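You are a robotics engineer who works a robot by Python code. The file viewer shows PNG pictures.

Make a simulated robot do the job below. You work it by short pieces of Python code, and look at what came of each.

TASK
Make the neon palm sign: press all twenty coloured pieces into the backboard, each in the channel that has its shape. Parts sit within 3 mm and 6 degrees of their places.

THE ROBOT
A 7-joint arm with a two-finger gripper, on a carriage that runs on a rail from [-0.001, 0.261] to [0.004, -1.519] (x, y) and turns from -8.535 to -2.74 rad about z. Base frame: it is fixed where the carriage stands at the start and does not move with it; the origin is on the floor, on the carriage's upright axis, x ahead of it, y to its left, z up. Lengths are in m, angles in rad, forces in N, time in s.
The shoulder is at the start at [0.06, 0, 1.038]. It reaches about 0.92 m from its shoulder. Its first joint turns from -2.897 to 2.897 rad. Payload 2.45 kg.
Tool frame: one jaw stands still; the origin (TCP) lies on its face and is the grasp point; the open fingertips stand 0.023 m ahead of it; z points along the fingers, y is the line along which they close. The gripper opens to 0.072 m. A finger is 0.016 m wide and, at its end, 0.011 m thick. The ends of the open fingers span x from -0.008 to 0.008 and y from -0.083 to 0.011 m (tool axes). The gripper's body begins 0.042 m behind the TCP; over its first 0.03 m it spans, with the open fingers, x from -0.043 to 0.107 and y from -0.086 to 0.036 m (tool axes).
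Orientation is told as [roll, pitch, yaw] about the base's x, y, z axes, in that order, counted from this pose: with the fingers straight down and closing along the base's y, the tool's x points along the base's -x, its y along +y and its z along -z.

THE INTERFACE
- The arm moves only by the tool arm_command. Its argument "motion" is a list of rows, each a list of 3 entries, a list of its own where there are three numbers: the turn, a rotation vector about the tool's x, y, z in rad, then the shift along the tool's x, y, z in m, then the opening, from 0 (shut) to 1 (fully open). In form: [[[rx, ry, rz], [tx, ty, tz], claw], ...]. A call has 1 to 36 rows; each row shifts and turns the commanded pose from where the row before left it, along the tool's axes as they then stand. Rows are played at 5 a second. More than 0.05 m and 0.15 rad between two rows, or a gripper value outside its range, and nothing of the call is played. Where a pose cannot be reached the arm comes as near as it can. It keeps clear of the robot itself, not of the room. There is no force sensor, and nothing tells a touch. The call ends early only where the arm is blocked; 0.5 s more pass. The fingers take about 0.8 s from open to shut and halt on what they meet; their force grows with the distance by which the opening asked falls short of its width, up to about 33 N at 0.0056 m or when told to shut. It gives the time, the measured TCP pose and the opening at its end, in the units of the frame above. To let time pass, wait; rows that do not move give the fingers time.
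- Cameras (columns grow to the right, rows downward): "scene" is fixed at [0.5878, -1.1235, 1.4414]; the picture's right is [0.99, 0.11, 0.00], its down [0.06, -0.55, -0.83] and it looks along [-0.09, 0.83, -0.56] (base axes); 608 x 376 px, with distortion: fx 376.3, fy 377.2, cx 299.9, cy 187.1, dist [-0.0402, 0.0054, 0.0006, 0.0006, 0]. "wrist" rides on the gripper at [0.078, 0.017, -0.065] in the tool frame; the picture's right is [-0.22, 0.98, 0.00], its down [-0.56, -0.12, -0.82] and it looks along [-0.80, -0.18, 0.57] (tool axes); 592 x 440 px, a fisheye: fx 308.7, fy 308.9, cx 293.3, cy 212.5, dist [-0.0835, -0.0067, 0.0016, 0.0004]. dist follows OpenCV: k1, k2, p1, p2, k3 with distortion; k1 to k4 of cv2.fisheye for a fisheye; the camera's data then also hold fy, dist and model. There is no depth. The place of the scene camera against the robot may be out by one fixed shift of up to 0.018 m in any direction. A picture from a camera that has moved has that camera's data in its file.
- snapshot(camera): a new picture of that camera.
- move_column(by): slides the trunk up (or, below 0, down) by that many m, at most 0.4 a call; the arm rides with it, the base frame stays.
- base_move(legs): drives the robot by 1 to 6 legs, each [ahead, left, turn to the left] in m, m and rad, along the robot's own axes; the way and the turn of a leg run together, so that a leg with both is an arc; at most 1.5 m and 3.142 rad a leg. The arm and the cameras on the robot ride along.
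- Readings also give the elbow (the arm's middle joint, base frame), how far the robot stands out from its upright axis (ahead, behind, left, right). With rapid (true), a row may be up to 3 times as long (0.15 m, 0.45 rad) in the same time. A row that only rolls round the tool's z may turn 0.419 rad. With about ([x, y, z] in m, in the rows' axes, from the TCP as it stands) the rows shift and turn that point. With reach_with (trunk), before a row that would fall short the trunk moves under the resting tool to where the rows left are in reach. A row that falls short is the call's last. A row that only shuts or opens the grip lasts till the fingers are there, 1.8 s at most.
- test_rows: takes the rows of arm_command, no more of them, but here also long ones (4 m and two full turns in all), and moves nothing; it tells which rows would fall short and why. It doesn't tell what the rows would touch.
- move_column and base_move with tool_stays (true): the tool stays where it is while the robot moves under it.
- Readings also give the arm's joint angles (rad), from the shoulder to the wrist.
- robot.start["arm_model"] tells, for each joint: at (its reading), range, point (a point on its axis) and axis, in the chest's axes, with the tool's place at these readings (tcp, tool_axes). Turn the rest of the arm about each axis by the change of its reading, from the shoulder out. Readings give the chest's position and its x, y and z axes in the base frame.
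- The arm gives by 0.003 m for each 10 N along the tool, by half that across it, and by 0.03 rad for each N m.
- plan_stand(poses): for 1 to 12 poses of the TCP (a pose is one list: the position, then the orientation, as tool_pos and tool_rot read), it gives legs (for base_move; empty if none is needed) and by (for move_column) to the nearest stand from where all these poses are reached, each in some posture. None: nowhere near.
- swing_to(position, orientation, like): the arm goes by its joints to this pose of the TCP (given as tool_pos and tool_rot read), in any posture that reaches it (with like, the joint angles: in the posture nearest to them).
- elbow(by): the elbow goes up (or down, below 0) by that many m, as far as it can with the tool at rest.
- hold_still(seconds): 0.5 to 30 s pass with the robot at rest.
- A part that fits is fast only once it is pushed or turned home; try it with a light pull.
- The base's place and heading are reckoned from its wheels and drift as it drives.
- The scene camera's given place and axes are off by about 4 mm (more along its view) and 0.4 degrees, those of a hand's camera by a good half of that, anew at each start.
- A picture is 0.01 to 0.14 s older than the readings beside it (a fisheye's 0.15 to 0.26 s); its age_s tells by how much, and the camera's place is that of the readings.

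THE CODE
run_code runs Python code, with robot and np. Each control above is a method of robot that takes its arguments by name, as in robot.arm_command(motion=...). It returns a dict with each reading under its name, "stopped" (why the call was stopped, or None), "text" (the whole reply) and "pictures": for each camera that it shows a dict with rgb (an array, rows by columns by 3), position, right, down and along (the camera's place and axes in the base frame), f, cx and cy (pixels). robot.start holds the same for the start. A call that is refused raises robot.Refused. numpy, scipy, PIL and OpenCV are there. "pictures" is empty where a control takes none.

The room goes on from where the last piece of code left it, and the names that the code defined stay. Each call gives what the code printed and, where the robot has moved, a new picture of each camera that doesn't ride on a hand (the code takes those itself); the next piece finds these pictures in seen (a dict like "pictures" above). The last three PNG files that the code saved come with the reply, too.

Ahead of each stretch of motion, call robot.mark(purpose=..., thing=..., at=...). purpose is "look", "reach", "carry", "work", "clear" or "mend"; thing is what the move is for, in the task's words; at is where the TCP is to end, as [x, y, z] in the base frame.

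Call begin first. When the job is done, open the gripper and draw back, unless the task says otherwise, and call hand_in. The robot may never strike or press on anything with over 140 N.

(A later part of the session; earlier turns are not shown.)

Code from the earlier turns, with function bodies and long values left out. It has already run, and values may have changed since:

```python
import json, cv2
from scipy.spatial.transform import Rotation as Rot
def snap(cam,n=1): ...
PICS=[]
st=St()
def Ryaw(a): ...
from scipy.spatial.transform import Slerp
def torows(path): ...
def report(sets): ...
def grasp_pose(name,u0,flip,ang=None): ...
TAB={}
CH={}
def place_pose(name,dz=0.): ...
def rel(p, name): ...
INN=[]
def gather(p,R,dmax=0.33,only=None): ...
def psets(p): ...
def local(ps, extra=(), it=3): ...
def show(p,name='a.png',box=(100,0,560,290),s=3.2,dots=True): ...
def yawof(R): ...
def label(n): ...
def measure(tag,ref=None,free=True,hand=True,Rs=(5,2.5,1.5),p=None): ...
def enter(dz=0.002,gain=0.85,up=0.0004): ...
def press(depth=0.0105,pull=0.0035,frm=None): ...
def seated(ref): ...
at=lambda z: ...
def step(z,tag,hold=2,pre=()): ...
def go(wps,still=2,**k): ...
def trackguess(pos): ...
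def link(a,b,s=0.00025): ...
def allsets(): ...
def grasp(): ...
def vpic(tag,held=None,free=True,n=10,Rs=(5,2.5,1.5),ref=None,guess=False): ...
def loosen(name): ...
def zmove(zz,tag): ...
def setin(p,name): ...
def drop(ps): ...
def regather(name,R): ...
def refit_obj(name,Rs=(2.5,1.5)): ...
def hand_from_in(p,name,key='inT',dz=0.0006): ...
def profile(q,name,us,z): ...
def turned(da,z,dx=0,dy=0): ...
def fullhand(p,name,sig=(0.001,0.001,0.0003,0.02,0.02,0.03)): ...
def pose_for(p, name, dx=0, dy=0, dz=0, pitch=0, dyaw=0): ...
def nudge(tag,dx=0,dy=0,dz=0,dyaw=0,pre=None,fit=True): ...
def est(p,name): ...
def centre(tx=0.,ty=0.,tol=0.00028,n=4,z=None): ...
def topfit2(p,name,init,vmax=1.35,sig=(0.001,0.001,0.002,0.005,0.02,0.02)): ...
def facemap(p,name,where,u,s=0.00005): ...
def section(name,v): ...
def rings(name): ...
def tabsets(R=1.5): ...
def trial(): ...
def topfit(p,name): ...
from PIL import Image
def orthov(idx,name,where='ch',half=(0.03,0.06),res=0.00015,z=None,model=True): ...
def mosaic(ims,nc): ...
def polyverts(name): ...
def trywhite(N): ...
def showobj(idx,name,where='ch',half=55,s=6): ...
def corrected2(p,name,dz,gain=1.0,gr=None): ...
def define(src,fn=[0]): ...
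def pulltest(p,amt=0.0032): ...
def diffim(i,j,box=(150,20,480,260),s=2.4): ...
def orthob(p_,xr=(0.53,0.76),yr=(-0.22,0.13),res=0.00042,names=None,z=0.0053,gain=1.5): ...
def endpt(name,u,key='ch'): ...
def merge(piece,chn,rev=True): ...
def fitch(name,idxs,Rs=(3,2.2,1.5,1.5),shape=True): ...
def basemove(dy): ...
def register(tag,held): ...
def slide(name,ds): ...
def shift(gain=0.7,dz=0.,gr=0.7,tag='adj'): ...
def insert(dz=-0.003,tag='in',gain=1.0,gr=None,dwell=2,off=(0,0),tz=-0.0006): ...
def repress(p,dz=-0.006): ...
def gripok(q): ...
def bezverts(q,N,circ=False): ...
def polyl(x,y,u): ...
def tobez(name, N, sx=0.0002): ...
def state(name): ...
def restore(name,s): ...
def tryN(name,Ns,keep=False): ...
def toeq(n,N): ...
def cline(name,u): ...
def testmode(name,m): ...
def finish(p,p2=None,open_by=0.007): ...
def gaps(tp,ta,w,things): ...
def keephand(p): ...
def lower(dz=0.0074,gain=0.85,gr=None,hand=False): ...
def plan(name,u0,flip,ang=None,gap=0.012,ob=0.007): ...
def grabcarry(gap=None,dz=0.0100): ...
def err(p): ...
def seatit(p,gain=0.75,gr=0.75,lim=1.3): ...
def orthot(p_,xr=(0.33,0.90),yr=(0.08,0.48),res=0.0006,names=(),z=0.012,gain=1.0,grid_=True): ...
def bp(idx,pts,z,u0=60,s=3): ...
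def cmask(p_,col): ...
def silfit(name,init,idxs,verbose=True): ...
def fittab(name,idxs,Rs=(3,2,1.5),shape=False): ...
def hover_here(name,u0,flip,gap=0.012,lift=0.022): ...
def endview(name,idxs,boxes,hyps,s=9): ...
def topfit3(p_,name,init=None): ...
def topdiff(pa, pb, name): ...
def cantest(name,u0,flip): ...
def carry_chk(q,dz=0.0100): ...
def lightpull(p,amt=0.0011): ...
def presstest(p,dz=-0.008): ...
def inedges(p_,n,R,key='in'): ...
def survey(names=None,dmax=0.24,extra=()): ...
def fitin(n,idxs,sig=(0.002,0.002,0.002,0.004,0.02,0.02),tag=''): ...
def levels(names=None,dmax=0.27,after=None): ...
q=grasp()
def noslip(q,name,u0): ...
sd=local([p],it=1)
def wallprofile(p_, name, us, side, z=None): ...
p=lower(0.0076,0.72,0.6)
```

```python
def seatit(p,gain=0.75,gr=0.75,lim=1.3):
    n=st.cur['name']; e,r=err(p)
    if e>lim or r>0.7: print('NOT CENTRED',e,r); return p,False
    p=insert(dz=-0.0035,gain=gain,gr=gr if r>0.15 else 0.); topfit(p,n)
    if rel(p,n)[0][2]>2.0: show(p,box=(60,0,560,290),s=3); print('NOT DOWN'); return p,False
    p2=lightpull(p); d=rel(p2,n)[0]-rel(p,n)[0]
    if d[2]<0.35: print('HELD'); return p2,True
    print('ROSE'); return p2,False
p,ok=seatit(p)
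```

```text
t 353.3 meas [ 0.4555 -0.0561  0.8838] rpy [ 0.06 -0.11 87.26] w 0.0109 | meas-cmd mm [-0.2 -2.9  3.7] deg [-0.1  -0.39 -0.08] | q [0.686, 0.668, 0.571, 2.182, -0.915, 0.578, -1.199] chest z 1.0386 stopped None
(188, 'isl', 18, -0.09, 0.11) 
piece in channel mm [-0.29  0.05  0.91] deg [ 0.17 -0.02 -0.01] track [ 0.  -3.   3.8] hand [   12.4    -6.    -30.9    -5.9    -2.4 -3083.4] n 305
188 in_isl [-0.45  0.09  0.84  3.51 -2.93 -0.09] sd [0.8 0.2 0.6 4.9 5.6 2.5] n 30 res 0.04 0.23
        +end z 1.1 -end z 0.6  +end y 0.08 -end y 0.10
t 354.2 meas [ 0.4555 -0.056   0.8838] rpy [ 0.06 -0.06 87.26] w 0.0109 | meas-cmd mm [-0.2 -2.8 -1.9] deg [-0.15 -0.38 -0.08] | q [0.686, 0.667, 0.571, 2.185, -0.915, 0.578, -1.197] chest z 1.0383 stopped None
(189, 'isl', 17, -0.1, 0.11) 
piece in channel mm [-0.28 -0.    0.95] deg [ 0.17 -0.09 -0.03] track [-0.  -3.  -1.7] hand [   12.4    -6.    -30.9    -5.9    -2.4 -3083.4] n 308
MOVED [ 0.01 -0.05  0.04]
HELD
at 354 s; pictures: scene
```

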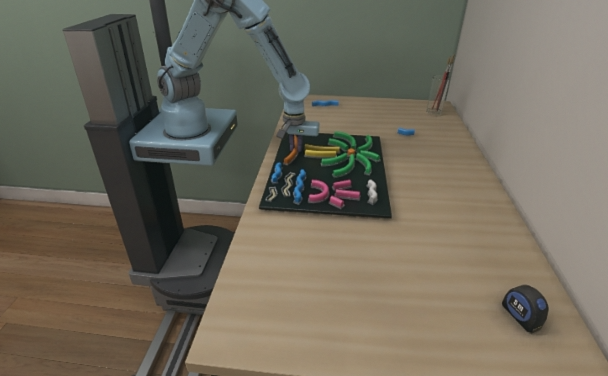

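```python
import inspect
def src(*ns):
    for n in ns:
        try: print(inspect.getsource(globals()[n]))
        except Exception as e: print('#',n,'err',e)
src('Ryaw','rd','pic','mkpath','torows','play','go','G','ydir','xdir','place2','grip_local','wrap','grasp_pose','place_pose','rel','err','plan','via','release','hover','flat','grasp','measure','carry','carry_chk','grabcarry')
```

```text
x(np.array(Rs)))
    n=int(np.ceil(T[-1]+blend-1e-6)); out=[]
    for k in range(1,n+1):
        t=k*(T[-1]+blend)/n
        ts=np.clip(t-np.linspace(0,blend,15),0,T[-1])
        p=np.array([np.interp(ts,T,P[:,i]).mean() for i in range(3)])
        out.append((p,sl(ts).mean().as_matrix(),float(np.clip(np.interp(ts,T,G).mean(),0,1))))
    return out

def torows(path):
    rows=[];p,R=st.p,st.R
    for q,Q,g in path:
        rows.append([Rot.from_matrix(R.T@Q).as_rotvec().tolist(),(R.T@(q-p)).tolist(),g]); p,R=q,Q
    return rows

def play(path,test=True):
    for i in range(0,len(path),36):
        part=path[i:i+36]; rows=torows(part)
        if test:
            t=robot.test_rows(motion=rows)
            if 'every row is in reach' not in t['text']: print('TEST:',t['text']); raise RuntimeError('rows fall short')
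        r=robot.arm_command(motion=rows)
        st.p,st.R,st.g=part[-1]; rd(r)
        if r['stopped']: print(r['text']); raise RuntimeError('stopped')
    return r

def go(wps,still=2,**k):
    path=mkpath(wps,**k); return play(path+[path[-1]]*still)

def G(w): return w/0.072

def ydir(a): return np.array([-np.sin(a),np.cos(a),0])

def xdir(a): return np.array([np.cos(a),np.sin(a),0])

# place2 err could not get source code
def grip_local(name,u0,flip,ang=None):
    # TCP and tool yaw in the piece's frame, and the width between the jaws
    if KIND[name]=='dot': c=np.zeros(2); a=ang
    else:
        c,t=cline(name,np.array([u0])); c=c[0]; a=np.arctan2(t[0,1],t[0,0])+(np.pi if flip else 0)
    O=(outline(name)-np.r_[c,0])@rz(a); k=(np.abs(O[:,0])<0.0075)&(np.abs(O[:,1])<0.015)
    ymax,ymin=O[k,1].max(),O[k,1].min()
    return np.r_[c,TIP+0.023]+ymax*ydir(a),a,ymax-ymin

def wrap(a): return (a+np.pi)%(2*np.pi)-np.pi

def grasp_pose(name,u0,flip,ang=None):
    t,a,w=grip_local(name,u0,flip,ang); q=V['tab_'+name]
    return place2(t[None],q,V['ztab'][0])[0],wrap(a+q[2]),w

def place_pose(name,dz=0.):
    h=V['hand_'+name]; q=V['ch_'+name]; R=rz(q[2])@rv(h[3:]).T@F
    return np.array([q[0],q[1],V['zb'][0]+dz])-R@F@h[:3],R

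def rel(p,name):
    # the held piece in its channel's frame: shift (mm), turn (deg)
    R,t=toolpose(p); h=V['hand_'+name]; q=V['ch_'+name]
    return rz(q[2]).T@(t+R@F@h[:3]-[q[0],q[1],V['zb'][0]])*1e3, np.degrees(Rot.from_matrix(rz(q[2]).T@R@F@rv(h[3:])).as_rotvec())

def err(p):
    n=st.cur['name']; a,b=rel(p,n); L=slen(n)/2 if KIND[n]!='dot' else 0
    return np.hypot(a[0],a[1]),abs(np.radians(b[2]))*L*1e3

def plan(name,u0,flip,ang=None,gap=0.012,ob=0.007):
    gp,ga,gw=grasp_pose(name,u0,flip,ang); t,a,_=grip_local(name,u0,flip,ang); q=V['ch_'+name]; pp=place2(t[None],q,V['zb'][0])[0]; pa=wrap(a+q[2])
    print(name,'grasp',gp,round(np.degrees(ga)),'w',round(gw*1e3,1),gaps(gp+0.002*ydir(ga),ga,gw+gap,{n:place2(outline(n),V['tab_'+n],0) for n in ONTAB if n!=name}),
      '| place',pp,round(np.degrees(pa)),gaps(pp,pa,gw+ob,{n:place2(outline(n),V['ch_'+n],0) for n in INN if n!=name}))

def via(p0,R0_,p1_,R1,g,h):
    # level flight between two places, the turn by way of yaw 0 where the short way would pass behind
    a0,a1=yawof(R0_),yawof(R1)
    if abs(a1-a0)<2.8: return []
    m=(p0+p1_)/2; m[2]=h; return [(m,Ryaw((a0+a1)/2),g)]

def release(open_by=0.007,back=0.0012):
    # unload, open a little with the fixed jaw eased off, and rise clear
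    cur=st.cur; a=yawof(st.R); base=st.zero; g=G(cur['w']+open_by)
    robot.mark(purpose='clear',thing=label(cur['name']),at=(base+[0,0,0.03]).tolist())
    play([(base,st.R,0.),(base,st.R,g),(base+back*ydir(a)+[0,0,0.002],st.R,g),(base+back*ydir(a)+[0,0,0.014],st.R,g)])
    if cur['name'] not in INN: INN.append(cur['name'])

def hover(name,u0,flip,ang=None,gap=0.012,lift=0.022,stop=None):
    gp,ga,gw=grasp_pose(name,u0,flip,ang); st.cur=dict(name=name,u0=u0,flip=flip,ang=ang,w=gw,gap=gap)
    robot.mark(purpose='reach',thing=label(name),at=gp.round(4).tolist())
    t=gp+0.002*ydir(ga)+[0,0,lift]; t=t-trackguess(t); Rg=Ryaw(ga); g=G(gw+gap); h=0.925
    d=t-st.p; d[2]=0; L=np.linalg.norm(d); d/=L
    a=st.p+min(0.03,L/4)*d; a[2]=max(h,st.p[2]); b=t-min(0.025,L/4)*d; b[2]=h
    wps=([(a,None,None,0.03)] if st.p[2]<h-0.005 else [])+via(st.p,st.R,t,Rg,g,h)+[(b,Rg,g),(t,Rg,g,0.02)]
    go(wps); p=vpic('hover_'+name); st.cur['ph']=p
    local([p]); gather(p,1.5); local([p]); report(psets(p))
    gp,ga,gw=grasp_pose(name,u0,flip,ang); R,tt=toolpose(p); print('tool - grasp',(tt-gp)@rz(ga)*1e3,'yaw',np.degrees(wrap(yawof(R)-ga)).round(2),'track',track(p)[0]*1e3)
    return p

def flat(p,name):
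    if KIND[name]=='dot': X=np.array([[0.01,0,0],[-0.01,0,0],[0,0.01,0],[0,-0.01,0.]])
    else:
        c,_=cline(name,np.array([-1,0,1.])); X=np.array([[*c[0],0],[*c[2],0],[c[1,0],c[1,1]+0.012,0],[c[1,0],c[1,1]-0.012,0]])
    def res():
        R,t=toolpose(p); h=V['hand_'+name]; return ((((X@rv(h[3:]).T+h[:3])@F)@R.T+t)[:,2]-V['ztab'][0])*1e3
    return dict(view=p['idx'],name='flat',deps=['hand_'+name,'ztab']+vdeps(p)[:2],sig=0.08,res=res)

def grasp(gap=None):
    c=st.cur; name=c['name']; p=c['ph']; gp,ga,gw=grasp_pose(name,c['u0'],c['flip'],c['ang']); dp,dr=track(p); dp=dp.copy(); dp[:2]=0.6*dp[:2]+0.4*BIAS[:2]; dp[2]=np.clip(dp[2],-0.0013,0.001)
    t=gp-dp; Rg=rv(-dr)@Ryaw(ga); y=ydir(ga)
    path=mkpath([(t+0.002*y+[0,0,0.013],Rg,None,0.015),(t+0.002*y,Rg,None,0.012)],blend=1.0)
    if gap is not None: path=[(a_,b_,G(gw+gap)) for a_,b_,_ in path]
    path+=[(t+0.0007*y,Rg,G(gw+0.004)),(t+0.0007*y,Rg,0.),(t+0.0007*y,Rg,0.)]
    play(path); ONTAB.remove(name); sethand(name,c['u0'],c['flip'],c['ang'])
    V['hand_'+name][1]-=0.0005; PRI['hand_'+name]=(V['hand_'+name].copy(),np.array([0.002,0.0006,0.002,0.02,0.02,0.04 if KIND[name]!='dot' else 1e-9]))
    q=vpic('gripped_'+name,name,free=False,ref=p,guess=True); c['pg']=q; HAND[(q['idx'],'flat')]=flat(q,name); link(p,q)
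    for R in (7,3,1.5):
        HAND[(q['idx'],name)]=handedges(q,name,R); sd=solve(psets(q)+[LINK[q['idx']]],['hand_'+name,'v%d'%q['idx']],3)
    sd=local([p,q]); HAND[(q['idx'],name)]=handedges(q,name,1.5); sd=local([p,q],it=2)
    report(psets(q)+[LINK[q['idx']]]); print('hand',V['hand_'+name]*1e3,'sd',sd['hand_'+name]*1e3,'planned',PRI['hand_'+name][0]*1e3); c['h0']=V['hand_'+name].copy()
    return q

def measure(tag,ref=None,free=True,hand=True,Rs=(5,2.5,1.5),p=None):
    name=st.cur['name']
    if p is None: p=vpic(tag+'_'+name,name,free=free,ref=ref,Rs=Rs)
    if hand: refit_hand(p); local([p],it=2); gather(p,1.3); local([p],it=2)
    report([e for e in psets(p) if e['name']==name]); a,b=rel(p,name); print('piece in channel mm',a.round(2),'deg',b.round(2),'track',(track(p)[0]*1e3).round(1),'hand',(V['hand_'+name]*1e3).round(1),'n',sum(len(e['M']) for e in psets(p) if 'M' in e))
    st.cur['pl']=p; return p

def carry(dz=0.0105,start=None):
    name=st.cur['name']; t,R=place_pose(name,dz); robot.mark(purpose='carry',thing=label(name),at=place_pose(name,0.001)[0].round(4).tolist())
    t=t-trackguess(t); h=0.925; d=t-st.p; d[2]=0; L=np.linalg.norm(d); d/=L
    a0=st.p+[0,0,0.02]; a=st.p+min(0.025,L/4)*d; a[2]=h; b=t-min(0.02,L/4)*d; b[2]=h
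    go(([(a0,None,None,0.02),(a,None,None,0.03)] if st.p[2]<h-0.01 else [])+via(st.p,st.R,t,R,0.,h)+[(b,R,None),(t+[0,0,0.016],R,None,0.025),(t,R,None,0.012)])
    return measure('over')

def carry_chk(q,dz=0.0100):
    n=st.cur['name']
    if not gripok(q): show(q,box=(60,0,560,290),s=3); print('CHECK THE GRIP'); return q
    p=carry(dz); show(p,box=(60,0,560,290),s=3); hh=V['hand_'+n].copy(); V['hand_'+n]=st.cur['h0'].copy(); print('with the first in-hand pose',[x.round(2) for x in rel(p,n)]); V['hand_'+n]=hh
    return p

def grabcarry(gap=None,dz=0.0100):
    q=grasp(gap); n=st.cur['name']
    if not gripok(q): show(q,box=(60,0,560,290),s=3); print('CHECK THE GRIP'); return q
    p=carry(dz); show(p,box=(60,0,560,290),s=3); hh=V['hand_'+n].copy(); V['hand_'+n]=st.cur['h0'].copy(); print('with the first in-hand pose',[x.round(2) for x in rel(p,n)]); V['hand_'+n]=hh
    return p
at 354 s; pictures: none, as the robot has not moved
```

```python
for fl in (True,False):
    plan('blueS',0.,fl)
print(V['tab_blueS'],V['sh_blueS'],slen('blueS'),KIND['blueS'])
print(V['tab_blueX'],V['sh_blueX'],slen('blueX'),KIND['blueX'])
print(V['ch_blueS'],V['ch_blueX'],V['ch_blueL'],slen('blueL'))
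def Rlean(a,l): return Ryaw(a)@rv(np.array([0,l,0]))
for l in (0,0.2,-0.2): print(l,Rlean(0,l)[:,2])
gp,ga,gw=grasp_pose('blueS',0.,True)
for l in (0,10,14,16,18,20,22,25):
    Rg=Rlean(ga,-np.radians(l)) if Rlean(0,-0.2)[0,2]>0 else Rlean(ga,np.radians(l))
    m=(st.p+gp)/2; m[2]=0.925; b=gp.copy(); b[2]=0.925
    path=[(st.p+[0,0,0.04],st.R,0.),(m,Ryaw((yawof(st.R)+ga)/2),0.3),(b,Rg,0.3),(gp,Rg,0.3)]
    print(l,Rg[:,2].round(2),robot.test_rows(motion=torows(path))['text'][:300])
s=snap('scene',4); Image.fromarray(s['rgb']).resize((1216,752),Image.LANCZOS).save('a.png')
```

```text
blueS grasp [0.8401 0.1636 0.8696] -7 w 14.1 {} | place [ 0.4249 -0.3025  0.8832] 90 {}
blueS grasp [0.8385 0.1496 0.8696] 173 w 14.1 {} | place [ 0.439  -0.3025  0.8832] -90 {}
[ 0.8398  0.1606 -3.2558] [ 0.0562  0.005   0.0561  1.5722  0.0025 -0.0007] 0.05998931629195943 wave
[ 0.5305  0.4077 -2.9238] [ 0.1118  0.005   0.0561  1.5887  0.0163 -0.0026] 0.11938957104031526 wave
[ 0.428  -0.3025 -1.5681] [ 0.4629 -0.2484 -1.5677] [ 0.497  -0.263  -1.5683] 0.14951153061828548
0 [ 0.  0. -1.]
0.2 [-0.1987  0.     -0.9801]
-0.2 [ 0.1987  0.     -0.9801]
0 [ 0.  0. -1.] would fall short: row 3, 4 (row 3: the arm is stretched; short by 0.062 m and 0.227 rad; no clear posture reaches the last pose from here; with reach_with the robot looks for a place from which the rows are in reach)
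10 [ 0.17 -0.02 -0.98] would fall short: row 3, 4 (row 3: the arm is stretched; short by 0.033 m and 0.122 rad; no clear posture reaches the last pose from here; it does with the tool turned by [-0.052, -0.524, 0.0] rad about the base axes; with reach_with the robot looks for a place from which the rows are in reach)
14 [ 0.24 -0.03 -0.97] would fall short: row 3, 4 (row 3: the arm is stretched; short by 0.019 m and 0.07 rad; no clear posture reaches the last pose from here; it does with the tool turned by [0.314, -0.401, 0.087] rad about the base axes; with reach_with the robot looks for a place from which the rows are in reach)
16 [ 0.27 -0.03 -0.96] would fall short: row 3, 4 (row 3: the arm is stretched; short by 0.011 m and 0.035 rad; no clear posture reaches the last pose from here; it does with the tool turned by [0.314, -0.401, 0.105] rad about the base axes; with reach_with the robot looks for a place from which the rows are in reach)
18 [ 0.31 -0.04 -0.95] every row is in reach
20 [ 0.34 -0.04 -0.94] every row is in reach
22 [ 0.37 -0.04 -0.93] every row is in reach
25 [ 0.42 -0.05 -0.91] every row is in reach
at 354 s; pictures: scene, a.png
```

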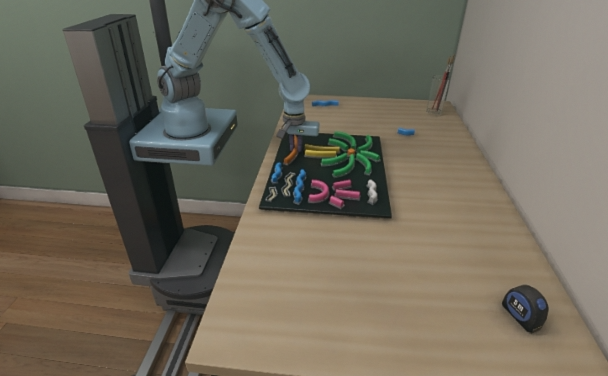

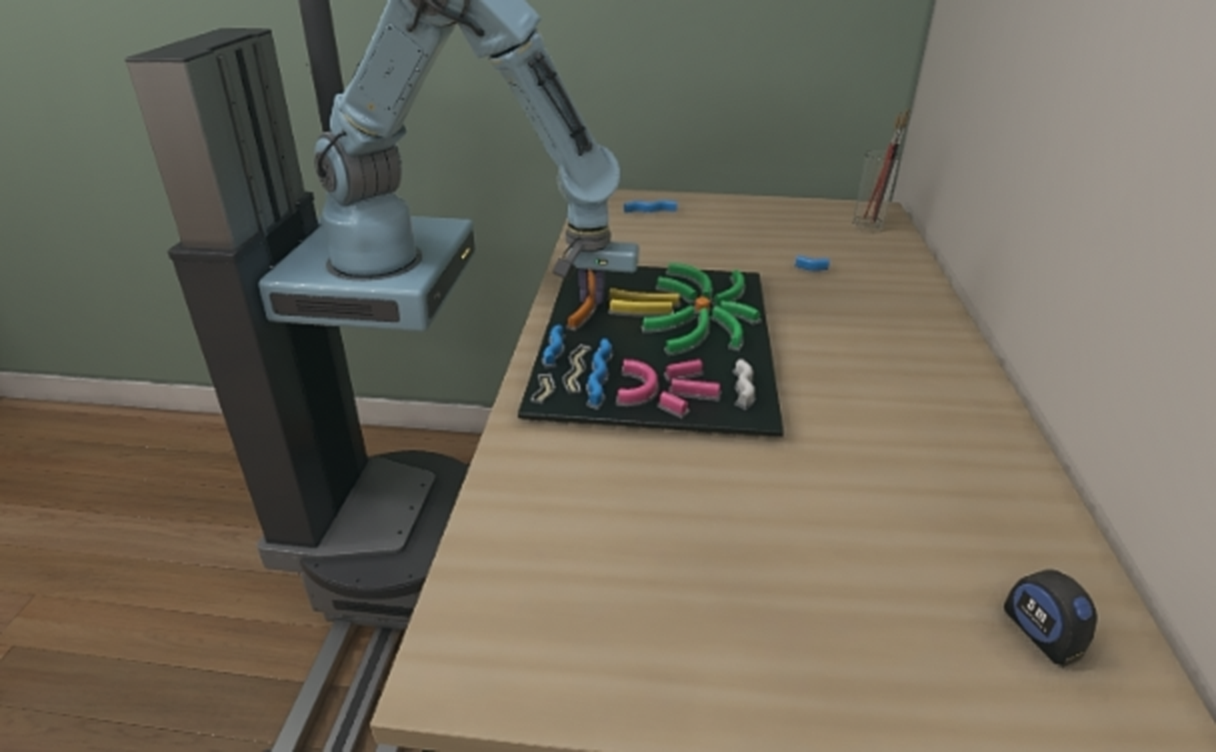

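```python
define('''
def lean_pose(name,u0,flip,l,tipz=0.0101,dx=0.0014):
    t,a,w=grip_local(name,u0,flip); q=V['tab_'+name]
    Rl=Ryaw(a)@rv(np.array([0,-l,0])); tip=np.r_[t[:2],tipz]+dx*xdir(a); tl=tip-0.023*Rl[:,2]
    R=rz(q[2])@Rl; tw=place2(tl[None],q,V['ztab'][0])[0]
    h=np.r_[F@Rl.T@(-tl),Rot.from_matrix(F@Rl.T).as_rotvec()]
    return tw,R,wrap(a+q[2]),w,h
def boxclear(t,R,names,key='ch'):
    out={}
    for n in names:
        O=place2(outline(n),V['ch_'+n],0); O[:,2]=V['zb'][0]+0.0212
        L=(O-t)@R; d=np.sqrt(np.maximum(np.maximum(-0.043-L[:,0],L[:,0]-0.107),0)**2+np.maximum(np.maximum(-0.086-L[:,1],L[:,1]-0.036),0)**2+np.maximum(L[:,2]+0.042,0)**2)
        out[n]=round(d.min()*1e3,1)
    return sorted(out.items(),key=lambda k:k[1])[:4]
''')
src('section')
l=np.radians(21)
tw,Rg,ga,gw,h=lean_pose('blueS',0.,True,l); print(tw,np.degrees(ga),gw,h,boxclear(tw,Rg,INN+['isl']))
old=V.get('hand_blueS'); V['hand_blueS']=h.copy(); tp,Rp=place_pose('blueS',0.0005); print(tp,Rp.round(2),boxclear(tp,Rp,INN+['isl']))
m=(st.p+tw)/2; m[2]=0.925; b=tw.copy(); b[2]=0.925; c_=tp.copy(); c_[2]=0.925
sl=Slerp([0,1],Rot.from_matrix(np.array([st.R,Rg])))
path=[(st.p+[0,0,0.04],st.R,0.),(m,sl(0.5).as_matrix(),0.3),(b,Rg,0.3),(tw,Rg,0.3),(b,Rg,0.3),(c_,Rp,0.),(tp,Rp,0.)]
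print(robot.test_rows(motion=torows(path))['text'][:600])
print(V['sec'] if 'sec' in V else [k for k in V if not k.startswith(('v','ch_','tab_','sh_','in','hand'))])
```

```text
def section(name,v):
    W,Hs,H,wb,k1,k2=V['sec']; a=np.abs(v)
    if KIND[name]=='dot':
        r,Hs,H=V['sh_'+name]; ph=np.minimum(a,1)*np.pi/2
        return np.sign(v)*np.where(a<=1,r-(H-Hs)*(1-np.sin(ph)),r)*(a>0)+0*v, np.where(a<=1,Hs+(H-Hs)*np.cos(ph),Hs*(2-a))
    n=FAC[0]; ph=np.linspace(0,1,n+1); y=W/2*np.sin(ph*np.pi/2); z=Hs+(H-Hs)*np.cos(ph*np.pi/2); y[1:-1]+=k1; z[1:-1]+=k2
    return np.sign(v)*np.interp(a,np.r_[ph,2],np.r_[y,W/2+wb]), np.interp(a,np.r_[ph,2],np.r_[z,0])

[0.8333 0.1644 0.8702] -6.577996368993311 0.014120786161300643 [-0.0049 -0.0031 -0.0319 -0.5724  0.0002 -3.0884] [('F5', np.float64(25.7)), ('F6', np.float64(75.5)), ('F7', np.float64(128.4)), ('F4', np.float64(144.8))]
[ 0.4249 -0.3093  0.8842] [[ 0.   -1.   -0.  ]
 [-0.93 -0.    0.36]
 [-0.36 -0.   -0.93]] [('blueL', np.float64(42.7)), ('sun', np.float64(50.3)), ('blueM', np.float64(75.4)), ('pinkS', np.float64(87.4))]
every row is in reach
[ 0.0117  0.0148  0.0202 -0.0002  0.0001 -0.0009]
at 354 s; pictures: scene
```

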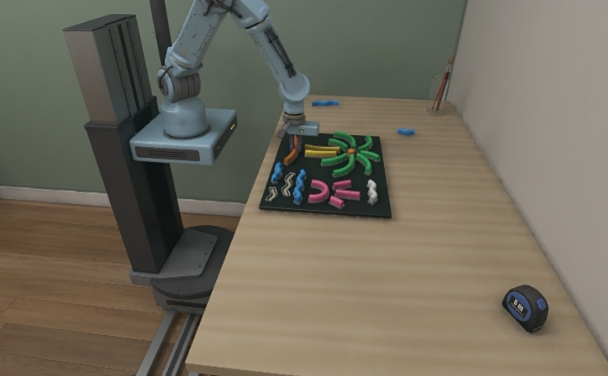

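```python
define('''
def hover_lean(name,u0,flip,l,gap=0.014,lift=0.022):
    gp,Rg,ga,gw,h=lean_pose(name,u0,flip,l); st.cur=dict(name=name,u0=u0,flip=flip,ang=None,w=gw,gap=gap,l=l)
    robot.mark(purpose='reach',thing=label(name),at=gp.round(4).tolist())
    t=gp+0.003*ydir(ga)+[0,0,lift]; t=t-trackguess(t); g=G(gw+gap); h=0.925
    d=t-st.p; d[2]=0; L=np.linalg.norm(d); d/=L
    a=st.p+min(0.03,L/4)*d; a[2]=max(h,st.p[2]); b=t-min(0.025,L/4)*d; b[2]=h
    go([(a,None,None,0.03),(b,Rg,g),(t,Rg,g,0.02)],still=3); p=vpic('hover_'+name); st.cur['ph']=p
    return p
def lean_err(p):
    c=st.cur; gp,Rg,ga,gw,h=lean_pose(c['name'],c['u0'],c['flip'],c['l']); R,tt=toolpose(p)
    print('tool - grasp',((tt-gp)@rz(ga)*1e3).round(2),'rot',np.degrees(Rot.from_matrix(R@Rg.T).as_rotvec()).round(2),'track',(track(p)[0]*1e3).round(2),np.degrees(track(p)[1]).round(2))
''')
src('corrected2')
print(label('blueS'),label('blueX'),label('blueL'))
p=PICS[189]; finish(p)
p=hover_lean('blueS',0.,True,l)
report(psets(p)); lean_err(p); show(p,box=(60,0,560,330),s=3)
```

```text
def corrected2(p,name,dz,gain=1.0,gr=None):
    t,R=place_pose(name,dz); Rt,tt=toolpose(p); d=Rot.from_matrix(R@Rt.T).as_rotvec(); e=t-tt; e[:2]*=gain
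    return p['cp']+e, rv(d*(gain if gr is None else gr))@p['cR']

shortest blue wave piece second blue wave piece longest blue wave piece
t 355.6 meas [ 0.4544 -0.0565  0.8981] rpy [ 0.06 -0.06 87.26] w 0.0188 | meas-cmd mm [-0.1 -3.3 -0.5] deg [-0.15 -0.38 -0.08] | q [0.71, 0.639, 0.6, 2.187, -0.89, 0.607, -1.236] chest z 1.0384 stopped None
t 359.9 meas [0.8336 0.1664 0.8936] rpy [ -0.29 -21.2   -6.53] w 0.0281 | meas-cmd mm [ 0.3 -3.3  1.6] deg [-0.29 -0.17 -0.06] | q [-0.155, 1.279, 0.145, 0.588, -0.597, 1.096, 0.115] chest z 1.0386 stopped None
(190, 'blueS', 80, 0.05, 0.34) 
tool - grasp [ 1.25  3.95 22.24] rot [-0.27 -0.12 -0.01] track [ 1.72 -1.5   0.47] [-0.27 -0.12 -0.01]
at 360 s; pictures: scene, a.png
```

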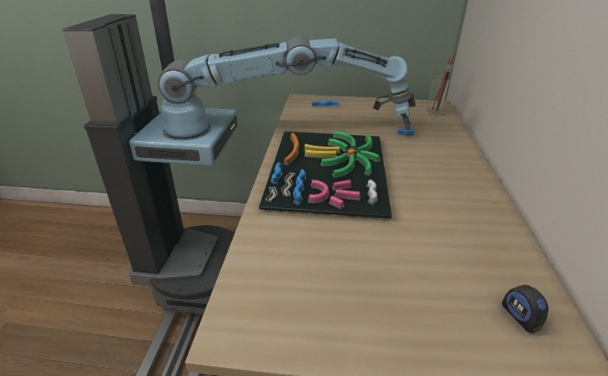

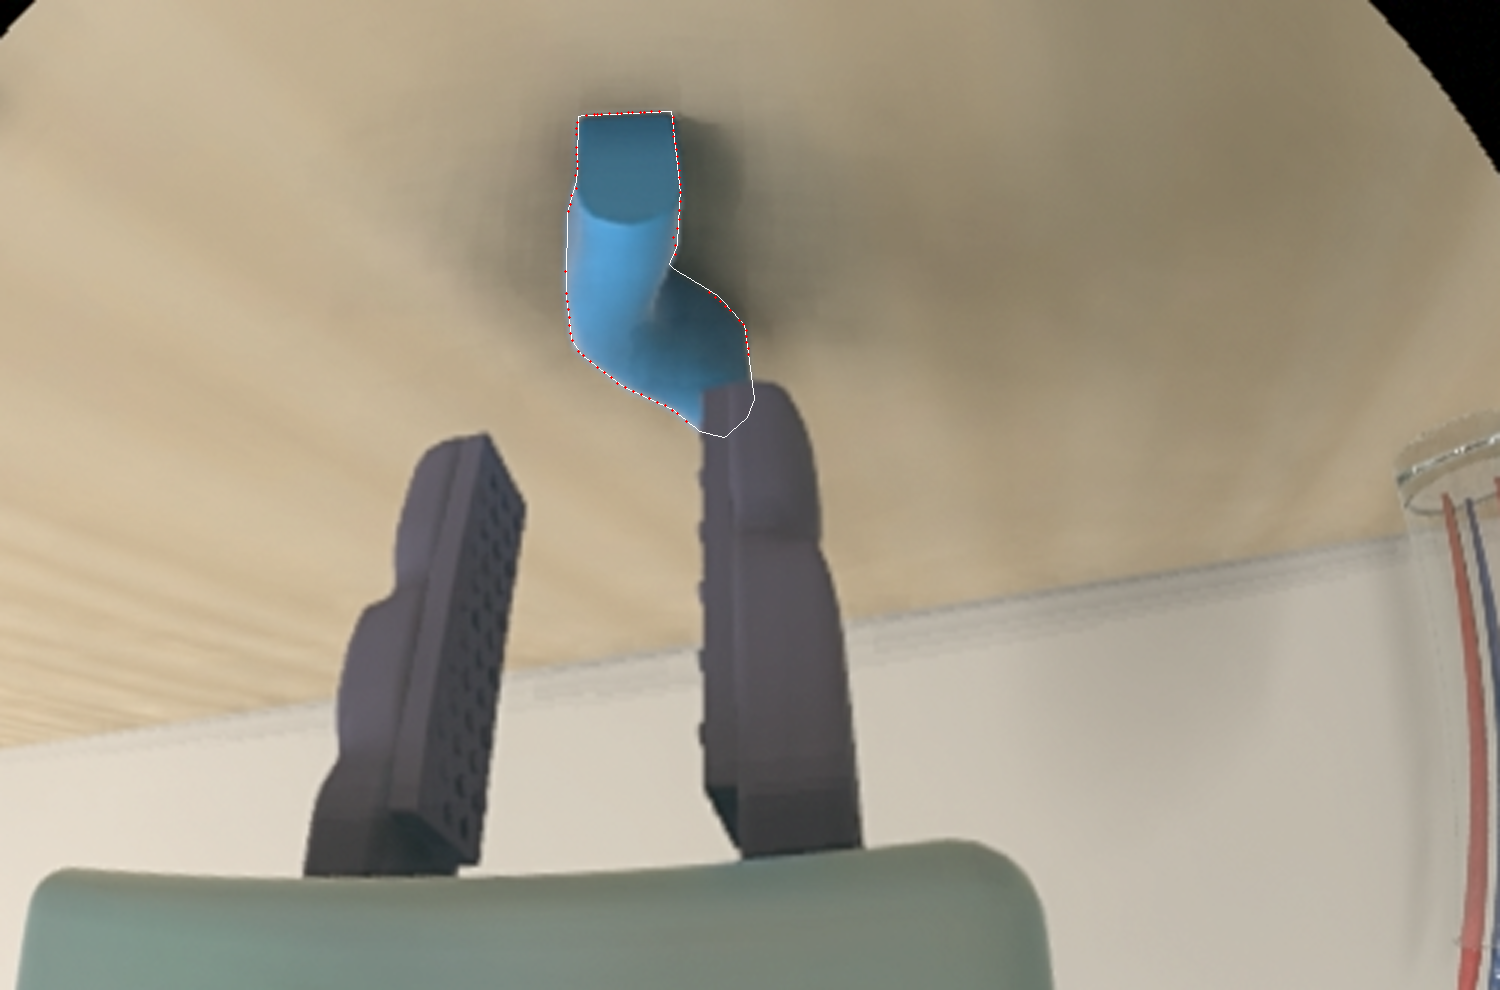

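```python
print(V['tab_blueS'],V['sh_blueS'])
sd=local([p]); gather(p,1.5); sd=local([p]); report(psets(p)); lean_err(p); print(V['tab_blueS'],V['sh_blueS'],V['v%d'%p['idx']]*1e3,sd['tab_blueS']*1e3,sd['v%d'%p['idx']]*1e3)
print([(k[0],len(e['M']),round(float(e['res']().std()),2)) for k,e in TAB.items() if k[1]=='blueS' and e],[(k[0],len(e['M']),round(float(e['res']().std()),2)) for k,e in CH.items() if k[1]=='blueS' and e])
```

```text
[ 0.8398  0.1606 -3.2558] [ 0.0562  0.005   0.0561  1.5722  0.0025 -0.0007]
(190, 'blueS', 84, 0.02, 0.35) 
tool - grasp [ 1.22  3.99 22.28] rot [-0.27 -0.14  0.03] track [ 1.69 -1.46  0.51] [-0.27 -0.14 -0.03]
[ 0.8398  0.1606 -3.2569] [ 0.0562  0.005   0.0561  1.5721  0.002  -0.0008] [ 1.1667  0.0206 -0.7911  0.3703  0.2997  0.322 ] [0.0804 0.0579 2.1272] [0.224  0.1412 0.21   1.9286 1.8909 1.7654]
[(113, 10, 0.39), (119, 52, 0.26), (137, 33, 0.43), (138, 31, 0.33), (139, 30, 0.26), (140, 19, 0.14), (141, 14, 0.15), (142, 9, 0.14), (184, 69, 0.31), (185, 72, 0.31), (190, 84, 0.35)] [(18, 69, 0.24), (19, 53, 0.21), (20, 61, 0.25), (30, 65, 0.26), (45, 140, 0.23), (46, 144, 0.15), (47, 171, 0.16), (56, 167, 0.18), (74, 198, 0.14), (73, 184, 0.12), (75, 193, 0.13), (76, 195, 0.11), (80, 203, 0.13), (111, 44, 0.23), (112, 43, 0.37), (117, 78, 0.18), (118, 77, 0.21), (123, 21, 0.12), (124, 31, 0.21), (159, 61, 0.25), (160, 67, 0.43), (161, 55, 0.2), (163, 96, 0.32), (164, 107, 0.18)]
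at 360 s; pictures: none, as the robot has not moved
```

```python
define('''
def grasp_lean():
    c=st.cur; name=c['name']; p=c['ph']; gp,Rg,ga,gw,h=lean_pose(name,c['u0'],c['flip'],c['l']); dp,dr=track(p); dp=dp.copy(); dp[0]*=0.75; dp[1]=0.7*dp[1]+0.3*BIAS[1]
    t=gp-dp; Rg=rv(-dr)@Rg; y=ydir(ga)
    path=mkpath([(t+0.002*y+[0,0,0.013],Rg,None,0.015),(t+0.002*y,Rg,None,0.012)],blend=1.0)
    path+=[(t+0.0007*y,Rg,G(gw+0.004)),(t+0.0007*y,Rg,0.),(t+0.0007*y,Rg,0.)]
    play(path); ONTAB.remove(name); h=h.copy(); h[1]-=0.0005
    setp('hand_'+name,h,[0.002,0.0007,0.002,0.04,0.04,0.03])
    q=vpic('gripped_'+name,name,free=False,ref=p,guess=True); c['pg']=q; HAND[(q['idx'],'flat')]=flat(q,name); link(p,q)
    for R in (7,3,1.5):
        HAND[(q['idx'],name)]=handedges(q,name,R); sd=solve(psets(q)+[LINK[q['idx']]],['hand_'+name,'v%d'%q['idx']],3)
    sd=local([p,q]); HAND[(q['idx'],name)]=handedges(q,name,1.5); sd=local([p,q],it=2)
    report(psets(q)+[LINK[q['idx']]]); print('hand',V['hand_'+name]*1e3,'sd',sd['hand_'+name]*1e3,'planned',PRI['hand_'+name][0]*1e3); c['h0']=V['hand_'+name].copy()
    return q
def tipcorners(name):
    h=V['hand_'+name]; C=np.array([[x,y,0.023] for x in (-0.008,0.008) for y in (0.,-st.cur['w'])])
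    return ((C@F-h[:3])@rv(h[3:])*1e3).round(1)
''')
q=grasp_lean(); print(tipcorners('blueS')); lean_err(q); show(q,box=(60,0,560,330),s=3)
```

```text
t 361.6 meas [0.8337 0.1637 0.872 ] rpy [  0.29 -21.08  -6.76] w 0.014 | meas-cmd mm [ 1.6 -3.2  2.3] deg [-0.01 -0.25 -0.05] | q [-0.145, 1.295, 0.152, 0.621, -0.583, 1.037, 0.14] chest z 1.0386 stopped None
(191, 'flat', 4, 0.0, 0.01) (191, 'blueS', 54, -0.01, 0.29) (191, 'link', 6, 0.04, 0.43) 
hand [   -5.4479    -3.7455   -31.6605  -576.8927   -14.7993 -3112.4498] sd [0.2306 0.1761 0.3512 3.849  6.4077 5.4228] planned [   -4.9291    -3.5885   -31.9265  -572.4113     0.1574 -3088.4547]
[[-9.4 -3.9 12.9]
 [-9.7 10.2 12.9]
 [ 5.6 -3.6  7.2]
 [ 5.2 10.5  7.1]]
tool - grasp [ 0.37  0.88 -0.05] rot [ 0.23 -0.03 -0.03] track [ 1.66 -1.64  0.47] [-0.04 -0.17 -0.07]
at 362 s; pictures: scene, a.png
```

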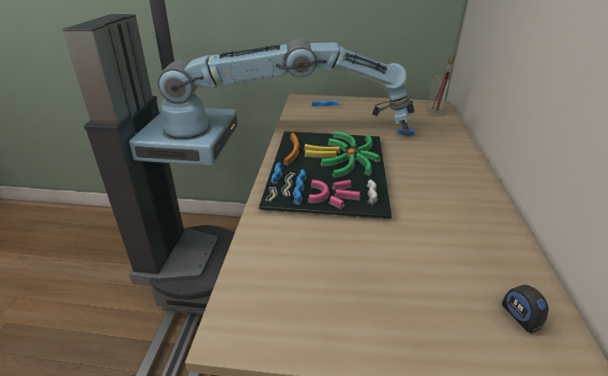

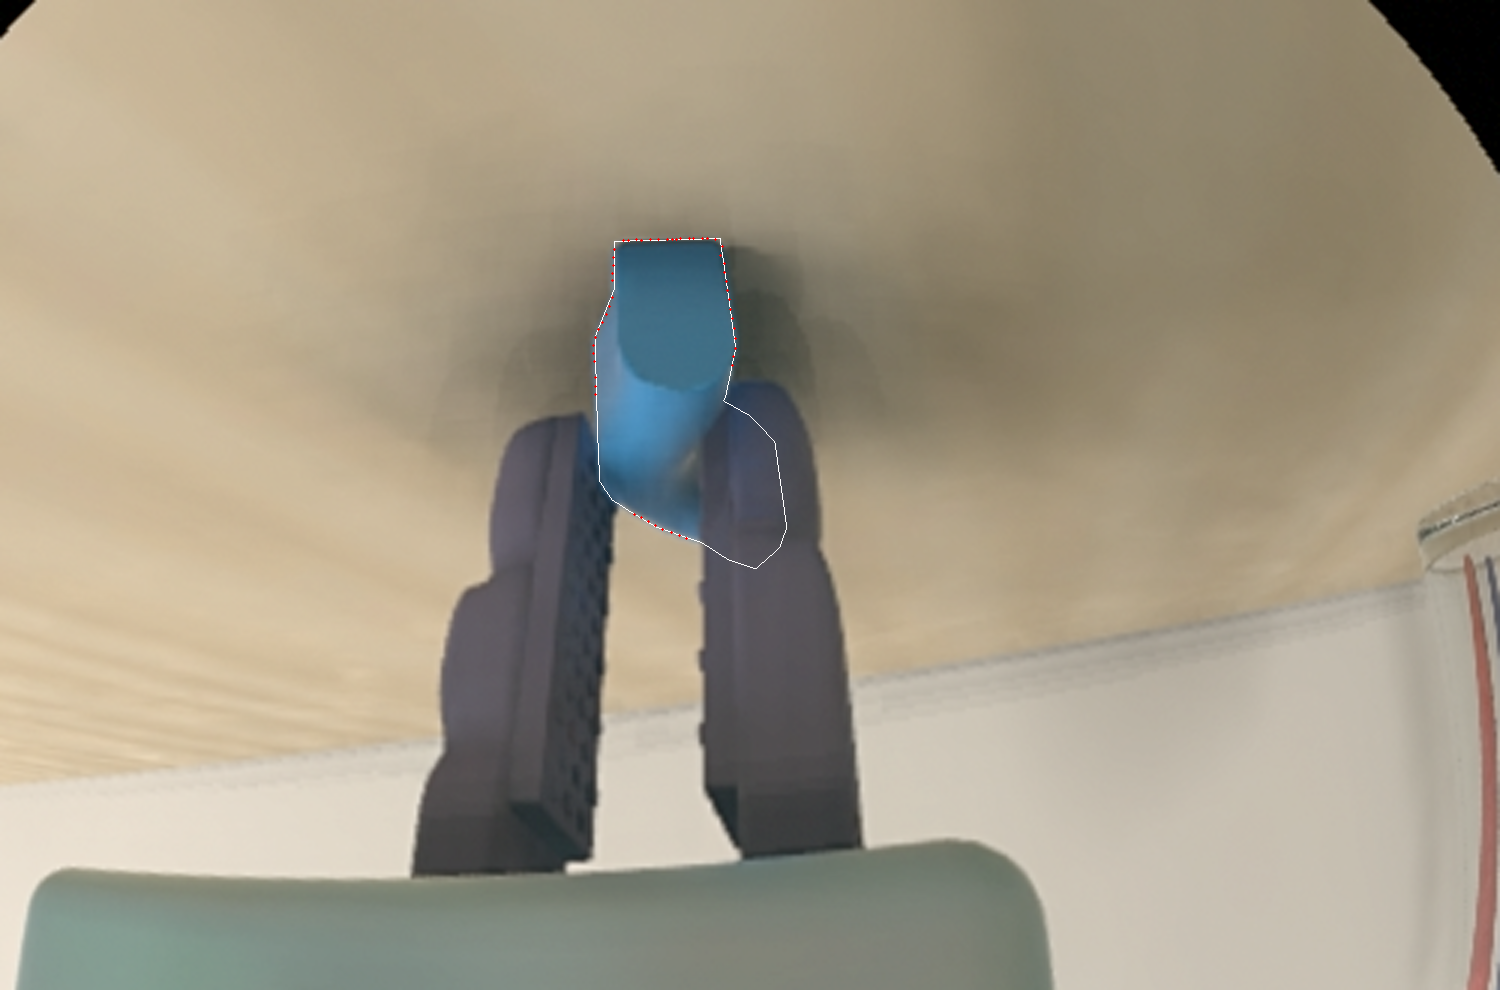

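```python
p=carry_chk(q,0.0105)
```

```text
t 366.3 meas [ 0.4247 -0.3083  0.8941] rpy [ -0.17 -20.86  91.5 ] w 0.014 | meas-cmd mm [-1.5 -2.3 -0.9] deg [-0.14 -0.44 -0.16] | q [1.388, 1.035, 0.922, 1.639, -0.906, 1.267, -2.299] chest z 1.0379 stopped None
in-hand change [ 0.2 -0.  -0.  -4.7  0.2 -7.2]
(192, 'blueS', 40, -0.02, 0.16) (192, 'blueS', 51, 0.03, 0.43) 
piece in channel mm [-0.06 -0.02 10.03] deg [ 0.53 -0.21 -0.61] track [-2.  -2.9 -1.3] hand [   -5.2    -3.7   -31.7  -581.5   -14.6 -3119.5] n 362
with the first in-hand pose [array([ 0.16, -0.02,  9.99]), array([ 0.62, -0.09, -0.18])]
at 366 s; pictures: scene, a.png
```

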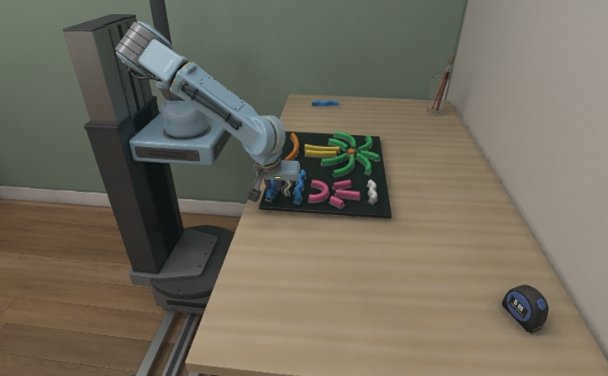

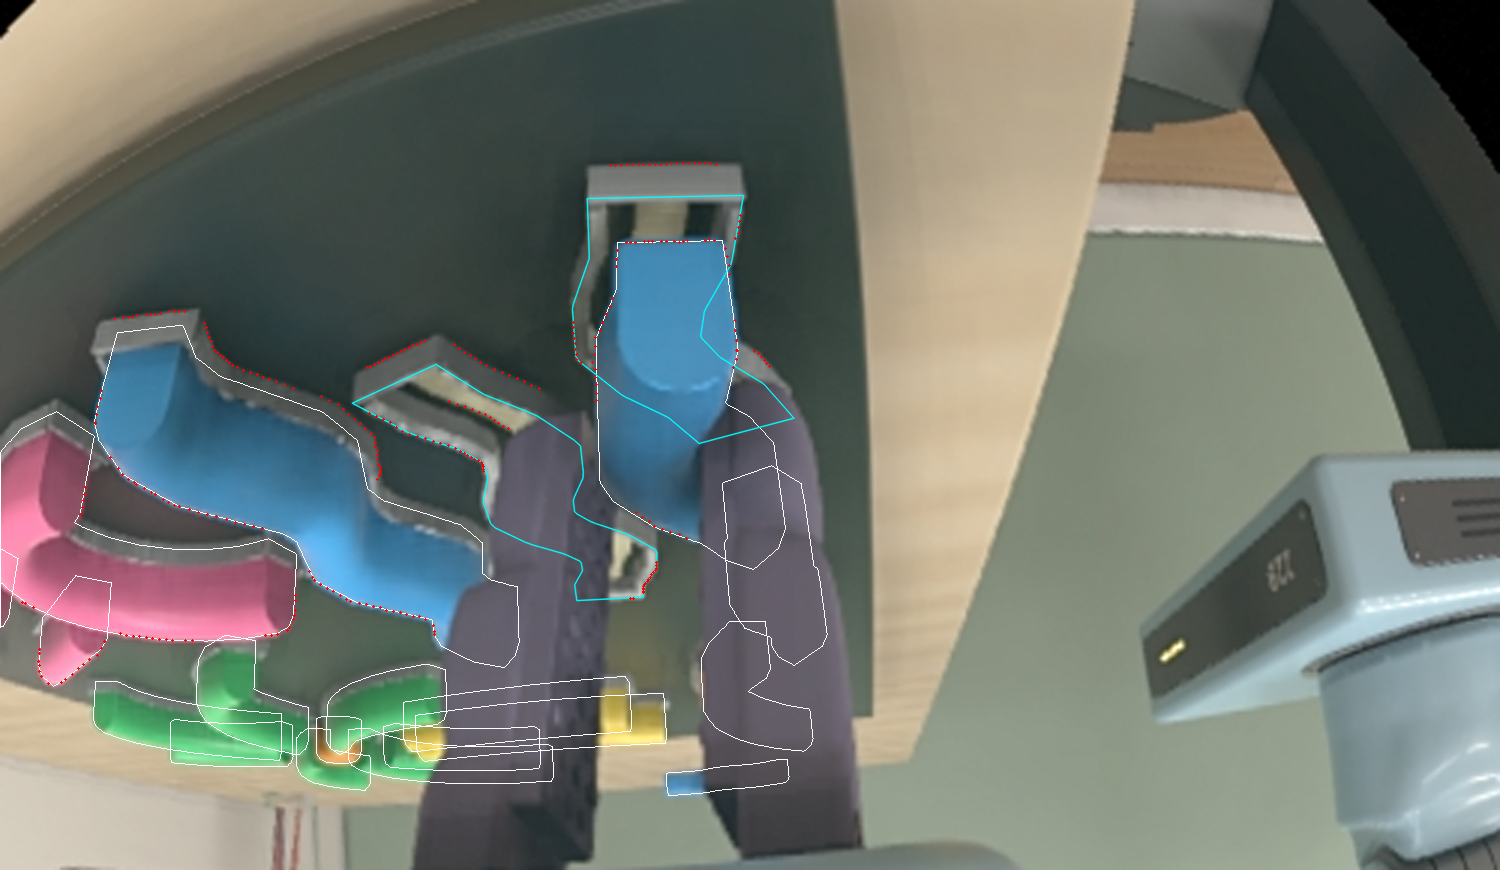

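```python
V['hand_blueS']=(V['hand_blueS']+st.cur['h0'])/2
p=lower(0.0074,0.72,0.7); show(p,box=(190,30,380,210),s=6)
```

```text
t 367.2 meas [ 0.4254 -0.308   0.8914] rpy [  0.17 -20.86  91.96] w 0.014 | meas-cmd mm [-1.1 -1.9 -0.8] deg [-0.25 -0.53  0.15] | q [1.377, 1.04, 0.913, 1.634, -0.913, 1.274, -2.304] chest z 1.0379 stopped None
(193, 'blueS', 38, -0.07, 0.13) 
piece in channel mm [-0.16  1.05  6.97] deg [ 0.13 -0.24  0.17] track [-0.9 -2.6 -1.5] hand [   -5.3    -3.7   -31.7  -579.2   -14.7 -3116. ] n 302
at 367 s; pictures: scene, a.png
```

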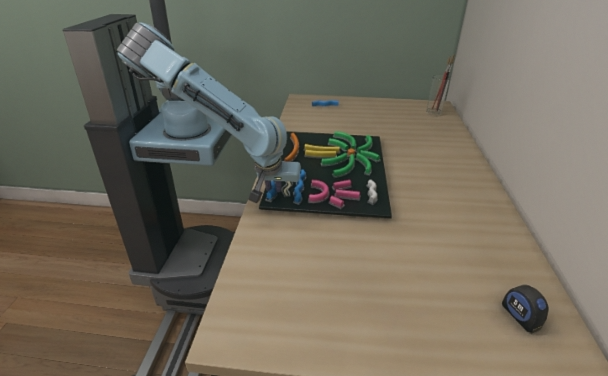

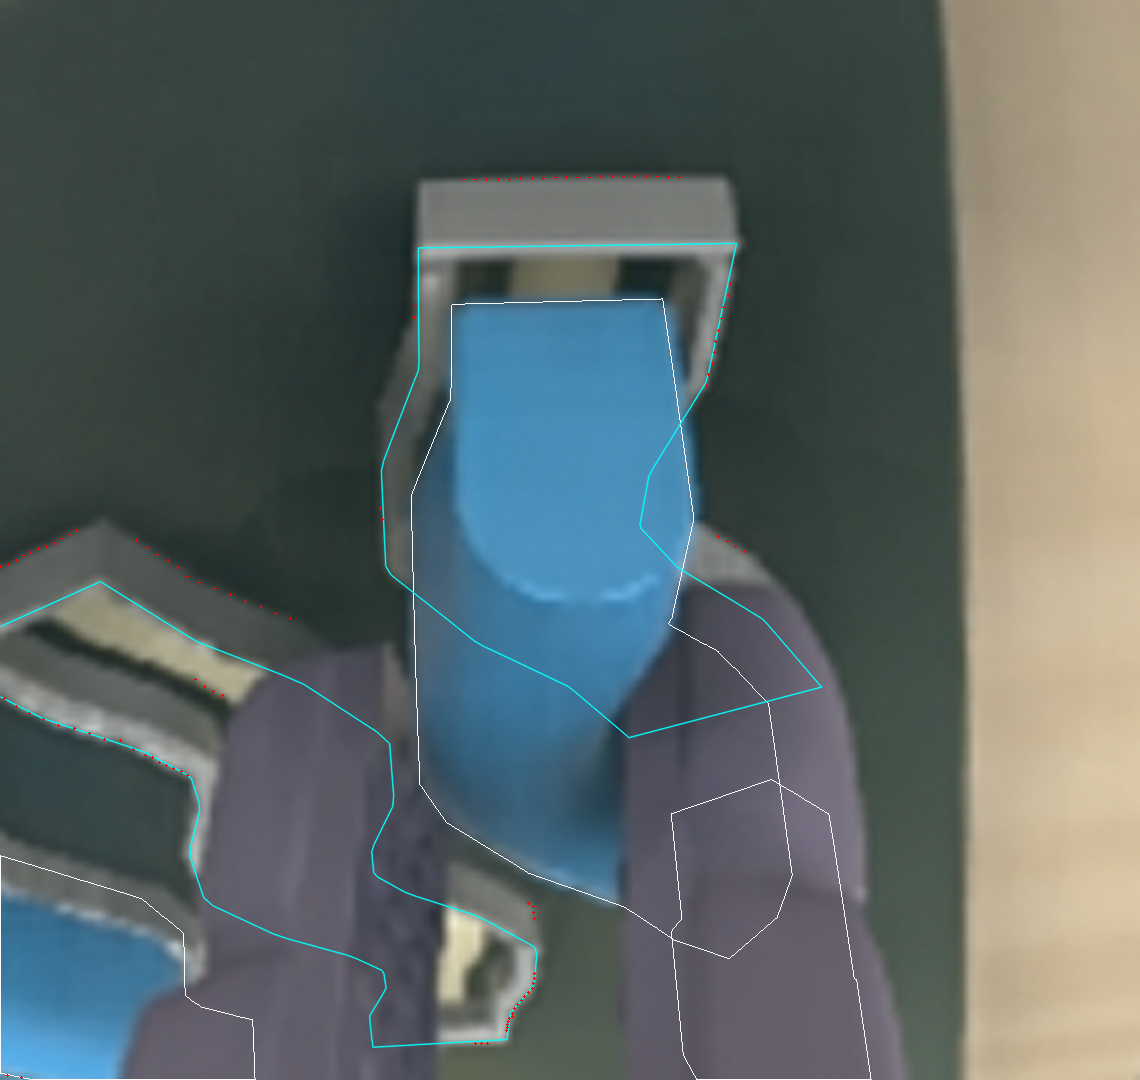

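```python
p=measure('low',p=p,hand=True); show(p,box=(190,30,380,210),s=6); print(tipcorners('blueS'))
```

```text
in-hand change [ 0.2  0.1 -0.  -2.8 -0.1 -3.3]
(193, 'blueS', 42, -0.01, 0.18) (193, 'blueS', 53, 0.04, 0.33) 
piece in channel mm [-0.3   1.01  7.04] deg [ 0.09 -0.32 -0.04] track [-0.9 -2.7 -1.5] hand [   -5.2    -3.7   -31.7  -582.    -14.8 -3119.5] n 357
[[-9.  -4.  12.9]
 [-9.5 10.2 12.8]
 [ 5.9 -3.5  7.1]
 [ 5.4 10.6  7. ]]
at 367 s; pictures: a.png
```

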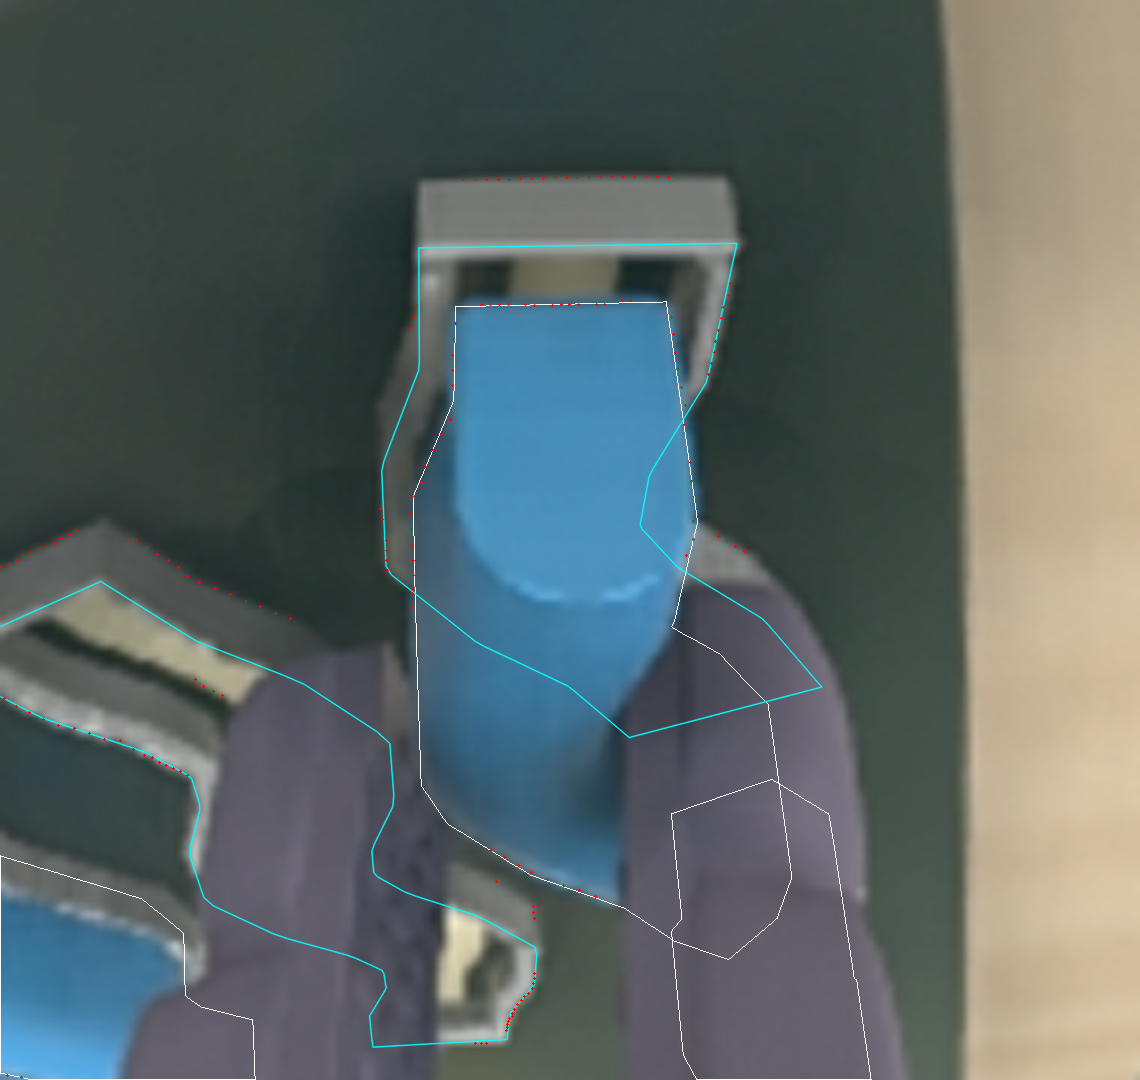

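```python
p,ok=seatit(p,gain=0.8); show(p,box=(130,30,400,230),s=5)
```

```text
t 368.7 meas [ 0.4247 -0.3074  0.8866] rpy [ -0.17 -21.03  91.96] w 0.014 | meas-cmd mm [-1.  -0.9  5.9] deg [-0.06 -0.84  0.02] | q [1.379, 1.051, 0.908, 1.63, -0.913, 1.264, -2.307] chest z 1.0392 stopped None
(194, 'blueS', 26, 0.04, 0.19) 
piece in channel mm [ 0.59 -0.13  1.39] deg [ 0.39 -0.18 -0.14] track [-1.4 -3.2  4.3] hand [   -5.2    -3.7   -31.7  -582.    -14.8 -3119.5] n 262
194 in_blueS [ 0.82 -0.12  1.21  6.71  7.01 -5.95] sd [ 0.9  0.4  0.5  5.  11.8 13.7] n 13 res -0.03 0.19
        +end z 1.0 -end z 1.4  +end y -0.30 -end y 0.06
t 369.6 meas [ 0.4248 -0.3074  0.8867] rpy [  0.11 -20.91  91.85] w 0.014 | meas-cmd mm [-0.9 -0.9  0. ] deg [-0.19 -0.58  0.01] | q [1.386, 1.058, 0.923, 1.634, -0.932, 1.274, -2.293] chest z 1.0393 stopped None
(195, 'blueS', 26, -0.0, 0.19) 
piece in channel mm [ 0.61 -0.15  1.44] deg [ 0.2  -0.22 -0.16] track [-1.3 -3.2 -1.6] hand [   -5.2    -3.7   -31.7  -582.    -14.8 -3119.5] n 263
MOVED [ 0.01 -0.02  0.05]
HELD
at 370 s; pictures: scene, a.png
```

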